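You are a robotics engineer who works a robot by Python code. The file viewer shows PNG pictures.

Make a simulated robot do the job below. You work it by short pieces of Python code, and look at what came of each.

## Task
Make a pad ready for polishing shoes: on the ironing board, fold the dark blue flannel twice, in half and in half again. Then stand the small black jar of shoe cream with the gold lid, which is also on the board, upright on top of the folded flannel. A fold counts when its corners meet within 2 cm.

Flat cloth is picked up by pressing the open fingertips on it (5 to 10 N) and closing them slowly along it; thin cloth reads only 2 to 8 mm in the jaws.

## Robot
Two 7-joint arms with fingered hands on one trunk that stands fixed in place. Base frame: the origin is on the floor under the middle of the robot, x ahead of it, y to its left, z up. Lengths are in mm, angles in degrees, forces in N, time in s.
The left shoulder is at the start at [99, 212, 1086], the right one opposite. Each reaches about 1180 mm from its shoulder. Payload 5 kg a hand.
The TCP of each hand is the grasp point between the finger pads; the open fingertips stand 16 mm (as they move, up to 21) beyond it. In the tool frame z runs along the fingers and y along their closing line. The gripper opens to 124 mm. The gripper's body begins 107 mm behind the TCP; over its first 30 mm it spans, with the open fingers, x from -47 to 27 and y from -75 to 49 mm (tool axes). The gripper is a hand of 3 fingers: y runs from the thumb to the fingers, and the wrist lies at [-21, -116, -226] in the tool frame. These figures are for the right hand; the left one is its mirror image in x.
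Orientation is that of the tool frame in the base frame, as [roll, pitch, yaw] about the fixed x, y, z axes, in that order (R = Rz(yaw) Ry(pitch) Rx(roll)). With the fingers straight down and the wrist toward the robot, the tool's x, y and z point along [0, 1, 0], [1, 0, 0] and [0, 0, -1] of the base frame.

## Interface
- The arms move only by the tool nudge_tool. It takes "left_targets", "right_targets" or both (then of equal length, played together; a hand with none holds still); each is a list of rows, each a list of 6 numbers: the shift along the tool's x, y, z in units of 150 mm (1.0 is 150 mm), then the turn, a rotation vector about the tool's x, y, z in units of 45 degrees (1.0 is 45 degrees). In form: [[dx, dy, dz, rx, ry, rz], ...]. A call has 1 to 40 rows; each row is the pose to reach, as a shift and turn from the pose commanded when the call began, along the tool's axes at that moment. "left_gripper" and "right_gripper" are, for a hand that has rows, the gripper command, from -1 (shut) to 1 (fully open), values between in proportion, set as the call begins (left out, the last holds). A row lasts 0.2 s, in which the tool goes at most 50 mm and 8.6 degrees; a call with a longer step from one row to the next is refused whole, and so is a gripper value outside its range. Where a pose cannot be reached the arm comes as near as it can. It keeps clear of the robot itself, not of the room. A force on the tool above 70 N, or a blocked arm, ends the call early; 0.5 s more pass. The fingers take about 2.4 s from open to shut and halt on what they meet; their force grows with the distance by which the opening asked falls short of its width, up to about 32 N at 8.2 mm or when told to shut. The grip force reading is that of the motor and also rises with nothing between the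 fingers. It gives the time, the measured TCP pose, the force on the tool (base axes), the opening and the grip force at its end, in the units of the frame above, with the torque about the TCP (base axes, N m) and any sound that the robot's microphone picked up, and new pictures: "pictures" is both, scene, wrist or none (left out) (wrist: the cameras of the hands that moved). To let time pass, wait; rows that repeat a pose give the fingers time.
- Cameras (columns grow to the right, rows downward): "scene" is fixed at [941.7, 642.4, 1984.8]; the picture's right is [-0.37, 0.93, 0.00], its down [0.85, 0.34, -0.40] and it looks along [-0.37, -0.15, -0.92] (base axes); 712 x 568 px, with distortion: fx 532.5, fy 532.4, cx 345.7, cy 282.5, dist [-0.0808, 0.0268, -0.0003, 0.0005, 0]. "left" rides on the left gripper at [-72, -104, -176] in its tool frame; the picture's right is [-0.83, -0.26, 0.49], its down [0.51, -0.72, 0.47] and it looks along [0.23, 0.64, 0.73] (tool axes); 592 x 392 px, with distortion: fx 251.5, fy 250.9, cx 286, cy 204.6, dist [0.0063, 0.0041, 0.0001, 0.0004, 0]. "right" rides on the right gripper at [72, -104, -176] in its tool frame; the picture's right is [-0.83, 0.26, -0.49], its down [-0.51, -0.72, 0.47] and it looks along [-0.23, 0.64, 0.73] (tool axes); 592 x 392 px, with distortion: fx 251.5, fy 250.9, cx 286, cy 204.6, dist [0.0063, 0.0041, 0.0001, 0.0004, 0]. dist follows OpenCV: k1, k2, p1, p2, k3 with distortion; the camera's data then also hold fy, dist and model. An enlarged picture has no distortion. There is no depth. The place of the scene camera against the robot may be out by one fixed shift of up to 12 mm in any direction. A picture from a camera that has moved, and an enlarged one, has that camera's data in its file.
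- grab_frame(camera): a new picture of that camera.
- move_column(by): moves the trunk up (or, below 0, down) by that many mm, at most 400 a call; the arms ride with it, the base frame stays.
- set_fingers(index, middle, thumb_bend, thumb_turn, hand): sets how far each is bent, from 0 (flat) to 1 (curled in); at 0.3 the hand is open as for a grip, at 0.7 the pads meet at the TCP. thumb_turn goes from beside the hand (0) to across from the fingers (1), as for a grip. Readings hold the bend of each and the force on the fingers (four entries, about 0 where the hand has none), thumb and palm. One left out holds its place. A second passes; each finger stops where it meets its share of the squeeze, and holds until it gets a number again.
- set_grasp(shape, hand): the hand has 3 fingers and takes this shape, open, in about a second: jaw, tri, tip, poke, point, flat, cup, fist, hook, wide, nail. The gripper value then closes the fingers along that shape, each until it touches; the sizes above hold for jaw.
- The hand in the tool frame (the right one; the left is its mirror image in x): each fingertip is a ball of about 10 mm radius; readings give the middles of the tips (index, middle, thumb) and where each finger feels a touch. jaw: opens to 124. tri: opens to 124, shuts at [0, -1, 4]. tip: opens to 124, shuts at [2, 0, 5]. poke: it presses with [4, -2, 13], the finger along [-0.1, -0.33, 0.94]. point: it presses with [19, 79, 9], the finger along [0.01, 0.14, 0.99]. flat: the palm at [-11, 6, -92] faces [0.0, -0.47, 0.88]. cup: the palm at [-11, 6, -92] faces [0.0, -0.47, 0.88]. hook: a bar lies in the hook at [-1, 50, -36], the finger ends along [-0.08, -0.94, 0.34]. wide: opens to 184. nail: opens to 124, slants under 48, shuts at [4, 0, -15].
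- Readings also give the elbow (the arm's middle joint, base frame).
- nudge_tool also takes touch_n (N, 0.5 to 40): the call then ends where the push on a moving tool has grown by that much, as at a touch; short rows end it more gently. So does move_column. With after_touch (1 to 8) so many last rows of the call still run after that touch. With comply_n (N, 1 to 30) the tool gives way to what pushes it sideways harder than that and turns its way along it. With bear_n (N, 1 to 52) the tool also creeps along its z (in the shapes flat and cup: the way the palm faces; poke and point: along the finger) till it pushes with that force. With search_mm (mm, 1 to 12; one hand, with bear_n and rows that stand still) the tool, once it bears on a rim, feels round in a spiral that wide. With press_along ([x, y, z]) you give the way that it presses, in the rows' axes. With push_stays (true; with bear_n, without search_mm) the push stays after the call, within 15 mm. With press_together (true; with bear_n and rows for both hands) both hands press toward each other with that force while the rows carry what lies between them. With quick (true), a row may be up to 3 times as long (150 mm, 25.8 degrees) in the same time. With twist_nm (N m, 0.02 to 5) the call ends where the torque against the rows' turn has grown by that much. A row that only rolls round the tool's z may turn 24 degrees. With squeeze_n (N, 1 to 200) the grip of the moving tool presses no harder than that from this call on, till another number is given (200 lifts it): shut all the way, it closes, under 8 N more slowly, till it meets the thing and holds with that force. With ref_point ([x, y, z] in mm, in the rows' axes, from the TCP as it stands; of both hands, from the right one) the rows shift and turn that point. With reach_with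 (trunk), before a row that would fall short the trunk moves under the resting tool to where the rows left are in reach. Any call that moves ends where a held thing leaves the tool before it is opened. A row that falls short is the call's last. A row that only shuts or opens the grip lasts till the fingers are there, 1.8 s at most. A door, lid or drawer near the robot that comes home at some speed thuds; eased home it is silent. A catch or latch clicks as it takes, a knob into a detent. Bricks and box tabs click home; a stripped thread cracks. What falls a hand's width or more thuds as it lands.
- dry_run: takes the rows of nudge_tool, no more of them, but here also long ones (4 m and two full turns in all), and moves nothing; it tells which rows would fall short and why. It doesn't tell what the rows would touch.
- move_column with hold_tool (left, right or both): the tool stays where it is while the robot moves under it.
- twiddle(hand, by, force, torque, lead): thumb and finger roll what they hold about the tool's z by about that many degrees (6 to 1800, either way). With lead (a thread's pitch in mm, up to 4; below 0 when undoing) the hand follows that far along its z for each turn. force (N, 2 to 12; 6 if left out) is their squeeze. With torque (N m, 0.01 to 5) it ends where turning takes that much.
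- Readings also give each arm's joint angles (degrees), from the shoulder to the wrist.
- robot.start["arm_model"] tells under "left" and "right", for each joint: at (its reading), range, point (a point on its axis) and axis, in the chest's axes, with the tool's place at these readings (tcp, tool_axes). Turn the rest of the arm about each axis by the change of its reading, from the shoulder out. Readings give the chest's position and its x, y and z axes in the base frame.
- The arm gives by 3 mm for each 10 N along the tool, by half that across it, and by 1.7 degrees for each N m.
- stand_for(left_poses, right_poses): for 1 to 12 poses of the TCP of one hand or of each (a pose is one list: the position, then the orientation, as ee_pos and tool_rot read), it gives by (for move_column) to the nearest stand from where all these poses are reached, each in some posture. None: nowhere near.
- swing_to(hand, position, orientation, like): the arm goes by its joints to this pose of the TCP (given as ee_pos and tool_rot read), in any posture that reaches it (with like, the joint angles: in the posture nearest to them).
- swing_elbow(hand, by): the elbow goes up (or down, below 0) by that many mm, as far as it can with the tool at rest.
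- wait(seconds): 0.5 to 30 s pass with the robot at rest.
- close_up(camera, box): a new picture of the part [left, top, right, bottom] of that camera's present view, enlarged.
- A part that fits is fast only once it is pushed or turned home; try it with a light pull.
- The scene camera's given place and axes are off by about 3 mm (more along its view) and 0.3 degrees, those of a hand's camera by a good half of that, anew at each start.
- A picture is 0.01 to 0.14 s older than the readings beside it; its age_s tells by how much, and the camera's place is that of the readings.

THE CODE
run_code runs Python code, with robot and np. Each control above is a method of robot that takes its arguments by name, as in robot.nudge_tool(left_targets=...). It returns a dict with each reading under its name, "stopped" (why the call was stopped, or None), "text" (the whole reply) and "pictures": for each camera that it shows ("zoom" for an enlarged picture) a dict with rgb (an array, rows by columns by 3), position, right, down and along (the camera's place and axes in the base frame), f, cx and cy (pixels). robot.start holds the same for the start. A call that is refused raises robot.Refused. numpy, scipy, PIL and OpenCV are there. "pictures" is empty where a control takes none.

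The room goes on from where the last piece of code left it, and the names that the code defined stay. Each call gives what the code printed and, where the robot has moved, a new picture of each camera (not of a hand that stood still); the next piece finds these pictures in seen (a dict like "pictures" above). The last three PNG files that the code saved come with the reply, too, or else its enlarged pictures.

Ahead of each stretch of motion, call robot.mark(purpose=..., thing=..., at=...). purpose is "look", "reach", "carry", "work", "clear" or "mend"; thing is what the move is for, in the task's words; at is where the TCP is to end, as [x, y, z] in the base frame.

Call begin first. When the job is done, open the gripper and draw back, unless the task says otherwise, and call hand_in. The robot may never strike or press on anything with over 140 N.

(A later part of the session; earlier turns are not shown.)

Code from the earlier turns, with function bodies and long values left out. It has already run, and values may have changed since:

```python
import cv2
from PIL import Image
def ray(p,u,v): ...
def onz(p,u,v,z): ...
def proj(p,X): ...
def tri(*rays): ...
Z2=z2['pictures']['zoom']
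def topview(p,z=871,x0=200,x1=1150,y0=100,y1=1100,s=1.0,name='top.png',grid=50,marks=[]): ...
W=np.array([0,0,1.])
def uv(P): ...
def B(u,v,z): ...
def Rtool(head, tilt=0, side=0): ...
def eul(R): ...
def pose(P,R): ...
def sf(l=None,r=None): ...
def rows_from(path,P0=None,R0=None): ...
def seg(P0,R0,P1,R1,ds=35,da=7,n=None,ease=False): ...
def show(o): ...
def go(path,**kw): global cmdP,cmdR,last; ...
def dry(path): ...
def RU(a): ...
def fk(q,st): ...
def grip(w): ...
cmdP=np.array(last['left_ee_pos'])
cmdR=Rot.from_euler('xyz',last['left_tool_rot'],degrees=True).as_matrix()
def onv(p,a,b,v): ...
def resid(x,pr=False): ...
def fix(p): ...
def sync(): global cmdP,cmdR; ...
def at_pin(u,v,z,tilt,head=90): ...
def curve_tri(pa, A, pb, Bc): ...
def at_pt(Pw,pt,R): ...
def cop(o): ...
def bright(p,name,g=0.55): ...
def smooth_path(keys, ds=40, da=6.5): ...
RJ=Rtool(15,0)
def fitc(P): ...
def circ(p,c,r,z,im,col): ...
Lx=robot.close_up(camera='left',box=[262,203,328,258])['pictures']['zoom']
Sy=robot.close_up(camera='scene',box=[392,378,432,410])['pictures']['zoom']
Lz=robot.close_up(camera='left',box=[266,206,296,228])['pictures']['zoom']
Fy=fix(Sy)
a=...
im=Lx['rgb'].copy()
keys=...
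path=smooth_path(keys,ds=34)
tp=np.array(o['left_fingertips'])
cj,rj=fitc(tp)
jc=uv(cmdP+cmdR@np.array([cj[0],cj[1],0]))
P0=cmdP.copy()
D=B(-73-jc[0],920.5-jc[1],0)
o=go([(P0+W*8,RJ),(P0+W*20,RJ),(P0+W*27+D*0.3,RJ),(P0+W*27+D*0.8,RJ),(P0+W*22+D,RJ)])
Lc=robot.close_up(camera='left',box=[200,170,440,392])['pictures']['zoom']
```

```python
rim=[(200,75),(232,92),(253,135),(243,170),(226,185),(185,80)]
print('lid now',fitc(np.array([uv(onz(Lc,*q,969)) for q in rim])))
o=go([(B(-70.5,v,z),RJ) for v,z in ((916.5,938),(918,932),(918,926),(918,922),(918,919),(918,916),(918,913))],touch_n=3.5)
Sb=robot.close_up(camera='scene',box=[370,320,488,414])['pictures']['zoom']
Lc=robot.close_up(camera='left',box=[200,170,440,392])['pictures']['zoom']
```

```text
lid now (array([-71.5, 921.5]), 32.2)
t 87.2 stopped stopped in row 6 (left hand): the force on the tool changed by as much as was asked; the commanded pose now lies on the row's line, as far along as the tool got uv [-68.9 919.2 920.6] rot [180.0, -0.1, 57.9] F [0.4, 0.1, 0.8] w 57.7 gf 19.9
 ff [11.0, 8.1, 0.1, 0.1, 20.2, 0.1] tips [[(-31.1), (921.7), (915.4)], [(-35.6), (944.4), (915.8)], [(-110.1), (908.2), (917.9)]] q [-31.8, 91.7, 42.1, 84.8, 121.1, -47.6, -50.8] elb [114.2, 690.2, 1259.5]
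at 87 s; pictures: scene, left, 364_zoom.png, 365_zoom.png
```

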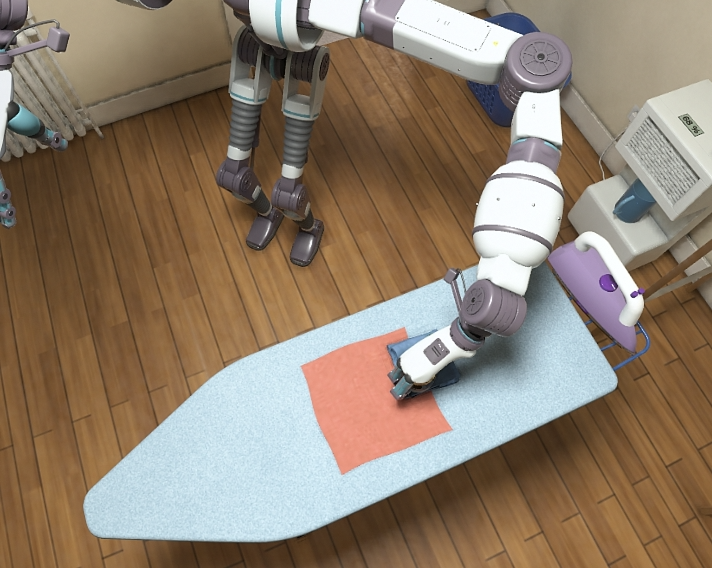

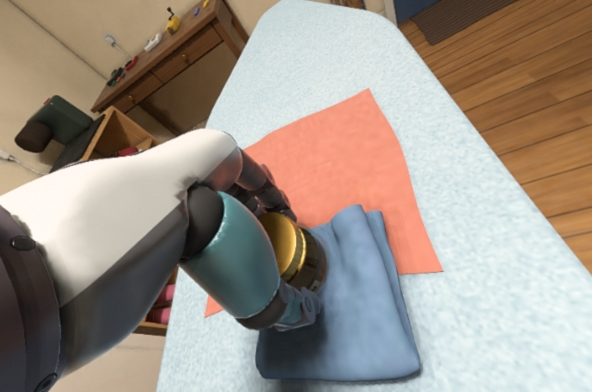

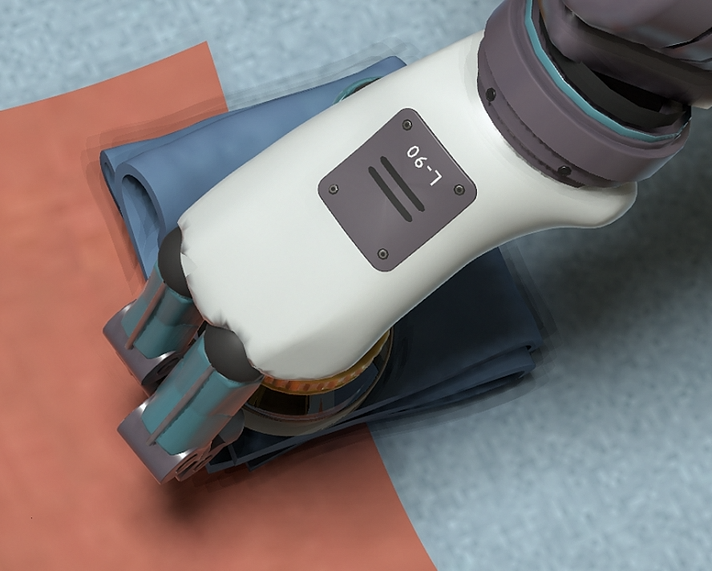

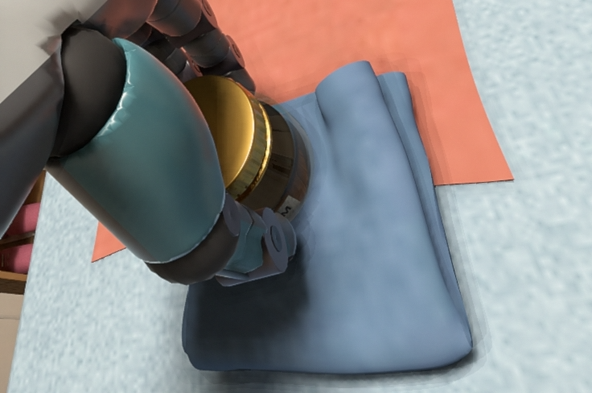

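```python
Fs=fix(Sb)
print('base',fitc(np.array([uv(onz(Fs,*q,899)) for q in [(248,428),(290,436),(330,427),(365,402),(388,368),(394,340)]])))
print('top layer far edge',[uv(onz(Fs,*q,897)) for q in [(260,452),(300,437),(350,418),(400,395)]])
Sy=robot.close_up(camera='scene',box=[392,365,447,409])['pictures']['zoom'];bright(Sy,'b3.png',0.55)
```

```text
base (array([-73. , 916.2]), 39.1)
top layer far edge [array([-48.3, 954.2, 897. ]), array([-63.2, 954.4, 897. ]), array([-81.9, 954.6, 897. ]), array([-101.2,  953.5,  897. ])]
at 87 s; pictures: b3.png
```

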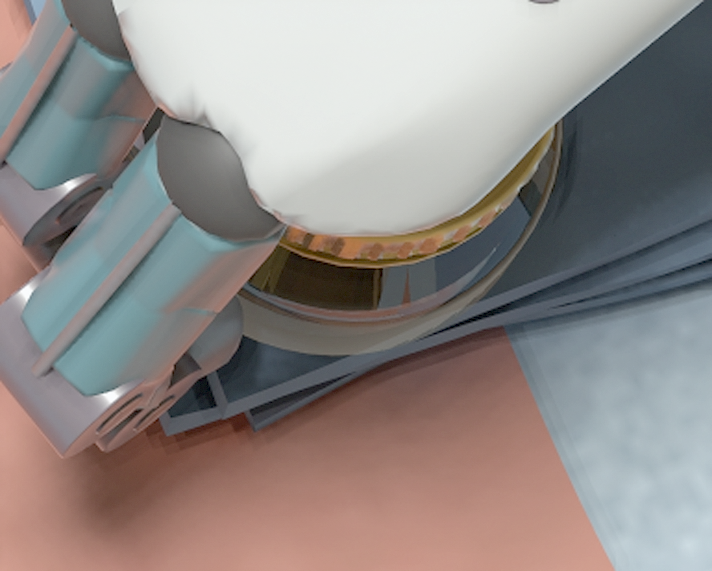

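```python
def camat(P,R):
    return dict(position=P+R@np.array([-72,-104,-176.]),right=R@np.array([-0.83,-0.26,0.49]),down=R@np.array([0.51,-0.72,0.47]),along=R@np.array([0.23,0.64,0.73]),f=251.5,cx=286,cy=204.6)
PE,RE=B(-105,790,1050),Rtool(72,0)
print(proj(camat(PE,RE),B(-35,954,897)),uv(camat(PE,RE)['position']))
sync();P0=cmdP.copy()
robot.mark(purpose='clear',thing='small black jar of shoe cream',at=list(PE))
o=go([(P0,RJ),(P0,RJ),(P0+W*2,RJ)],left_gripper=grip(90))
keys=[(P0+W*2,RJ),(P0+W*14,RJ),(P0+W*45,RJ),(P0+B(-2,-4,80),Rtool(20,0)),(B(-88,860,1035),Rtool(45,0)),(PE,RE)]
path=smooth_path(keys,ds=34,da=7.5)
dry(path)
o=go(path[:3]);o=go(path[3:],left_gripper=1)
Sb=robot.close_up(camera='scene',box=[370,320,488,414])['pictures']['zoom']
Sy=robot.close_up(camera='scene',box=[392,378,432,410])['pictures']['zoom']
Lf=robot.grab_frame(camera='left')['pictures']['left']
c=proj(Lf,B(-50,935,905));print(c)
Lx=robot.close_up(camera='left',box=[int(c[0]-48),int(c[1]-32),int(c[0]+48),int(c[1]+32)])['pictures']['zoom']
bright(Sb,'b1.png',0.9);bright(Sy,'b2.png',0.7);bright(Lx,'b3.png',0.9)
```

```text
[310.  193.3] [ -68.7  668.8 1226. ]
t 88.4 stopped None uv [-72.3 917.3 922.3] rot [180.0, -0.1, 57.9] F [0.8, -0.2, -1.1] w 81.9 gf 0.1
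 ff [0.1, 0.0, 0.1, 0.0, 0.0, 0.1] tips [[(-21.3), (921.3), (916.9)], [(-27.2), (945.6), (916.5)], [(-123.4), (904.2), (919.7)]] q [-31.5, 91.4, 42.3, 84.9, 120.7, -48.0, -50.6] elb [114.4, 689.1, 1255.6]
every row is in reach
left fingertips at the last pose, as now bent (base frame): [[556.0, 630.0, 1045.0], [545.0, 653.0, 1045.0], [453.0, 592.0, 1048.0]]
t 89.7 stopped None uv [ -73.9  911.8 1002.4] rot [179.9, -0.1, 64.4] F [0.1, 1.0, 0.3] w 89.0 gf 0.1
 ff [0.1, 0.1, 0.0, 0.0, 0.0, 0.0] tips [[(-20.7), (923.6), (997.1)], [(-28.4), (946.9), (997.5)], [(-125.6), (891.9), (999.5)]] q [-23.7, 86.7, 47.6, 90.0, 107.7, -56.4, -34.3] elb [81.4, 694.0, 1240.7]
t 91.5 stopped None uv [-106.6  787.4 1049.1] rot [-179.9, 0.3, 115.4] F [-0.4, 0.1, -0.2] w 117.7 gf 0.1
 ff [0.0, 0.1, 0.1, 0.0, 0.1, 0.0] tips [[(-77.1), (850.8), (1045.2)], [(-100.6), (860.2), (1043.8)], [(-128.7), (718.4), (1046.8)]] q [-25.7, 69.5, 63.4, 124.4, 61.2, -77.3, 41.2] elb [-30.7, 670.8, 1156.9]
[306.5 201.9]
at 93 s; pictures: scene, left, b1.png, b2.png, b3.png
```

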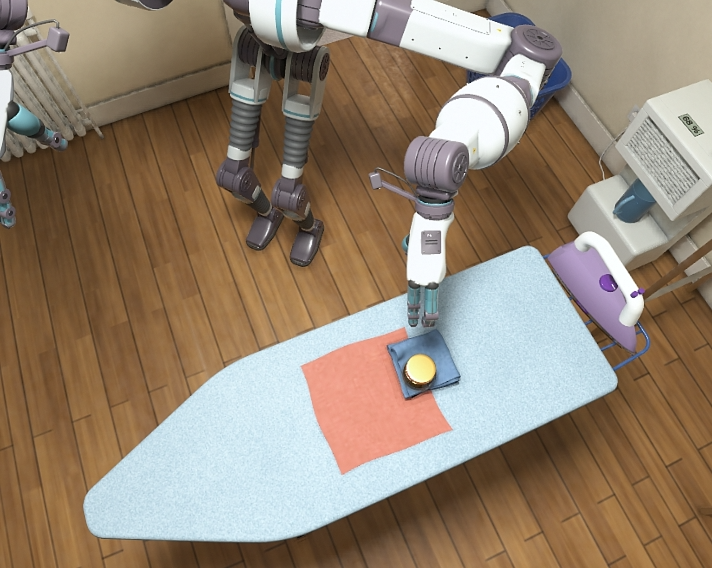

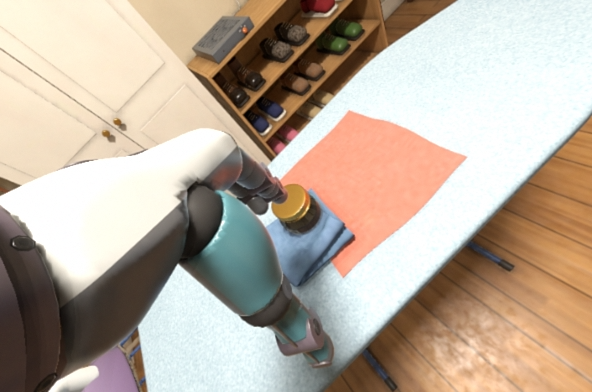

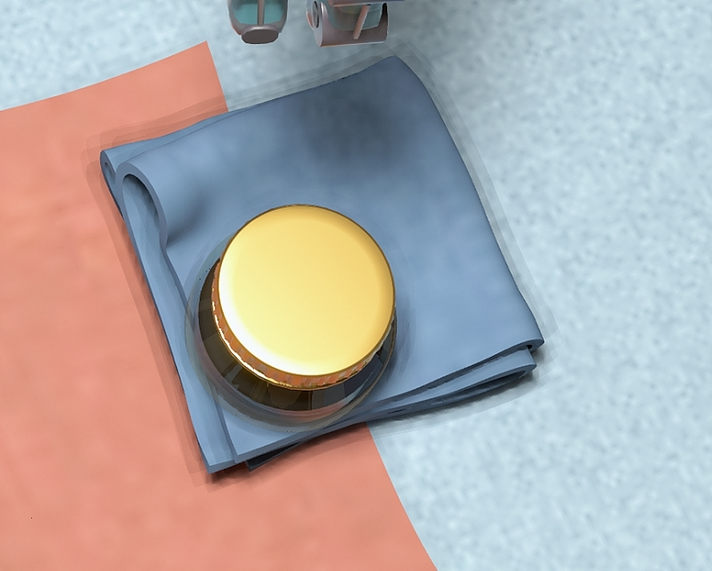

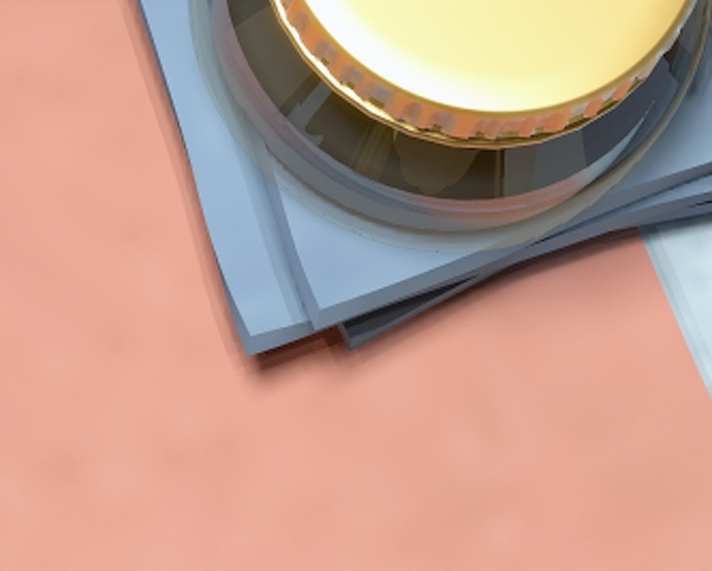

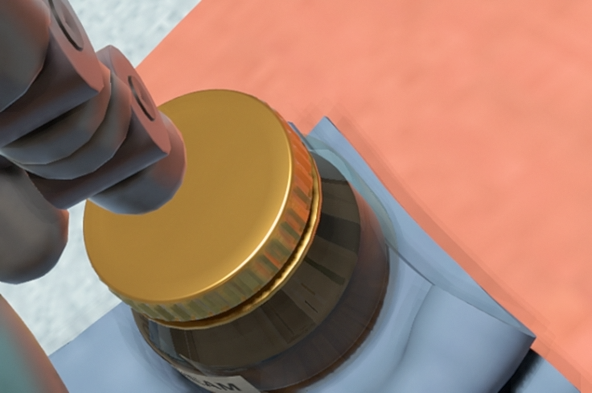

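```python
Fy=fix(Sy);Q={}
for n,a,b in [('third',(247,339),(326,115)),('top',(317,308),(291,121))]:
    X,e=tri(ray(Fy,*a),ray(Lx,*b));Q[n]=uv(X);print(n,uv(X),np.round(e,1))
Lr=robot.close_up(camera='left',box=[310,215,385,290])['pictures']['zoom']
Lz=robot.close_up(camera='left',box=[296,180,326,200])['pictures']['zoom']
Lq=robot.close_up(camera='left',box=[320,95,480,200])['pictures']['zoom']
print('bottom',uv(onz(Fy,352,343,886.5)))
print('lid',fitc(np.array([uv(onz(fix(Sb),*q,950)) for q in [(217,290),(300,205),(395,290),(310,376),(245,228),(370,230),(372,350),(240,348)]])))
print('red NL',uv(tri(ray(fix(Sb),206,41),ray(Lf,344,277))[0]))
print('red NR',uv(tri(ray(fix(Z2),211,166),ray(Lf,467,157))[0]),'red FR',uv(tri(ray(fix(Z2),332,490),ray(Lf,349,111))[0]))
```

```text
third [-27.8 953.3 902.5] [1. 1.]
top [-36.7 953.9 910.4] [1.3 1.3]
bottom [-45.  956.8 886.5]
lid (array([-74.2, 918.5]), 29.3)
red NL [-91.1 808.2 885.2]
red NR [146.3 809.8 884.1] red FR [ 143.3 1046.5  882.2]
at 96 s; pictures: 377_zoom.png, 378_zoom.png, 379_zoom.png
```

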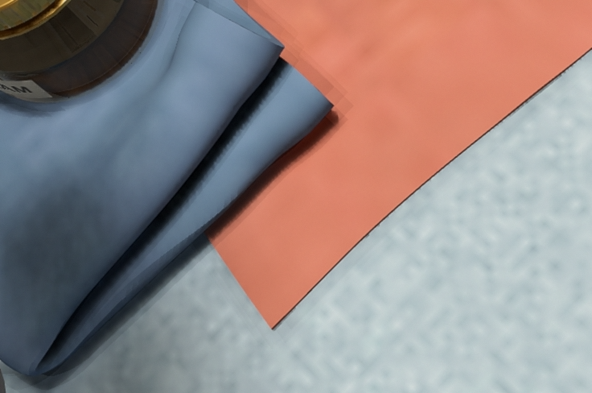

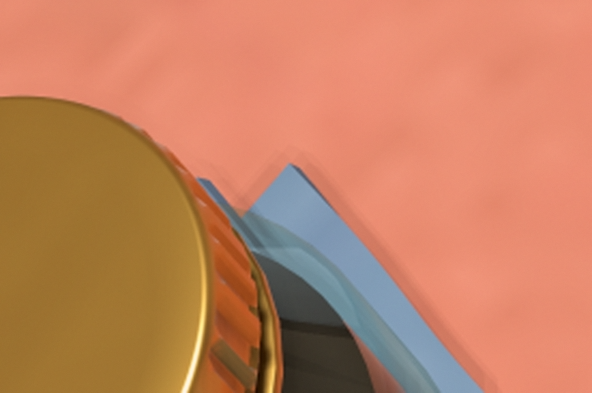

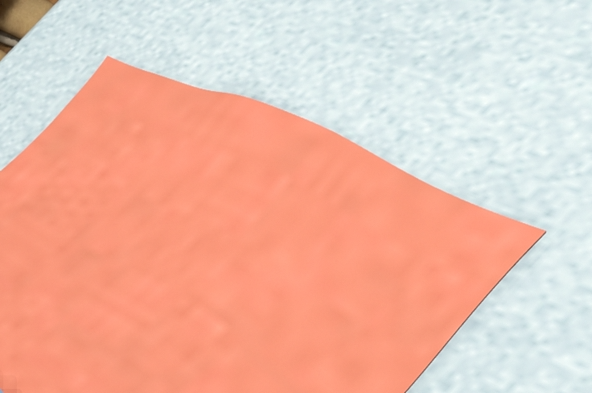

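```python
Sb2=robot.close_up(camera='scene',box=[370,320,488,414])['pictures']['zoom']
print('change',np.abs(cv2.GaussianBlur(Sb2['rgb'],(7,7),2).astype(float)-cv2.GaussianBlur(Sb['rgb'],(7,7),2)).max())
Lj=robot.close_up(camera='left',box=[255,170,365,250])['pictures']['zoom']
ims=[]
for p in (fix(Sb2),Lj):
    im=p['rgb'].copy()
    for r,z,col in ((29.5,951,(255,0,0)),(35,920,(0,255,0)),(35,900,(0,0,255))): circ(p,(-74,918.7),r,z,im,col)
    ims.append(cv2.resize(im,(int(im.shape[1]*500/im.shape[0]),500)))
Image.fromarray(np.hstack(ims)).save('b1.png')
Q['bottom']=np.array([-45,956.8,886.5])
for a,b in [('bottom','third'),('bottom','top'),('third','top')]: print(a,b,round(np.linalg.norm((Q[a]-Q[b])[:2]),1))
```

```text
change 41.0
bottom third 17.5
bottom top 8.8
third top 8.9
at 98 s; pictures: b1.png
```

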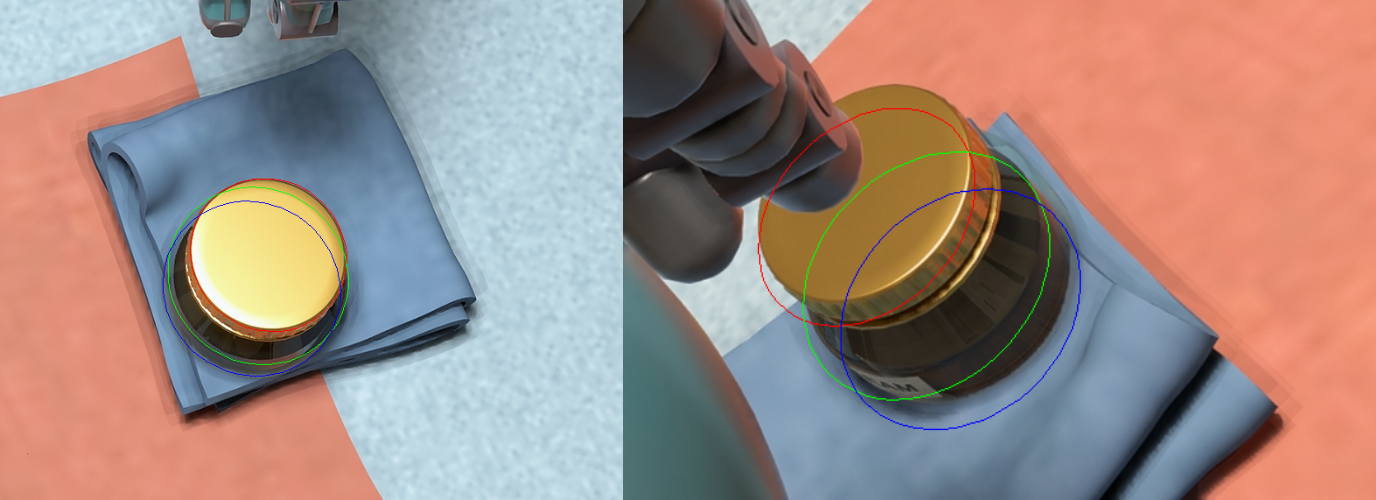

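```python
d=np.abs(cv2.GaussianBlur(Sb2['rgb'],(7,7),2).astype(float)-cv2.GaussianBlur(Sb['rgb'],(7,7),2)).max(2)
print('hand rows',d[:52].max(),'rest',d[55:].max(),np.unravel_index(d[55:].argmax(),d[55:].shape))
Sb3=robot.close_up(camera='scene',box=[370,320,488,414])['pictures']['zoom']
d3=np.abs(cv2.GaussianBlur(Sb2['rgb'],(7,7),2).astype(float)-cv2.GaussianBlur(Sb3['rgb'],(7,7),2)).max(2);print('since',d3[55:].max())
Image.fromarray(np.hstack([np.clip(d*6,0,255),np.clip(d3*6,0,255)]).astype(np.uint8)).save('b1.png')
```

```text
hand rows 41.0 rest 6.0 (np.int64(84), np.int64(368))
since 2.0
at 100 s; pictures: b1.png
```

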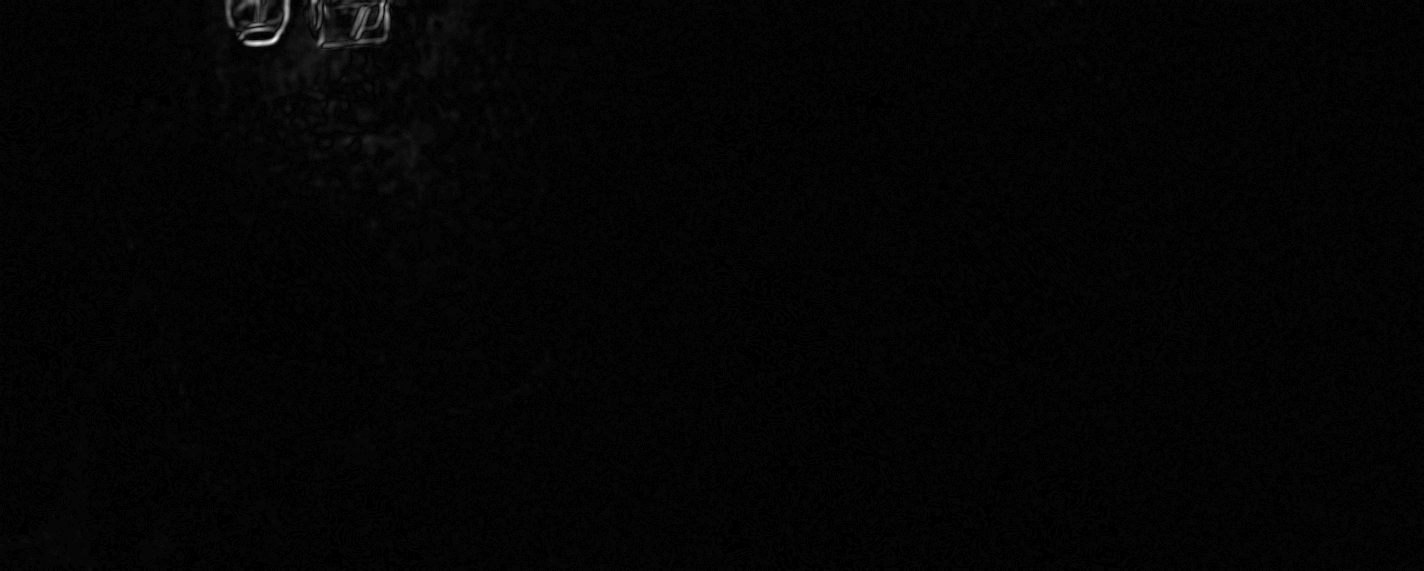

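Request:
hand_in()

```text
Handed in.
```

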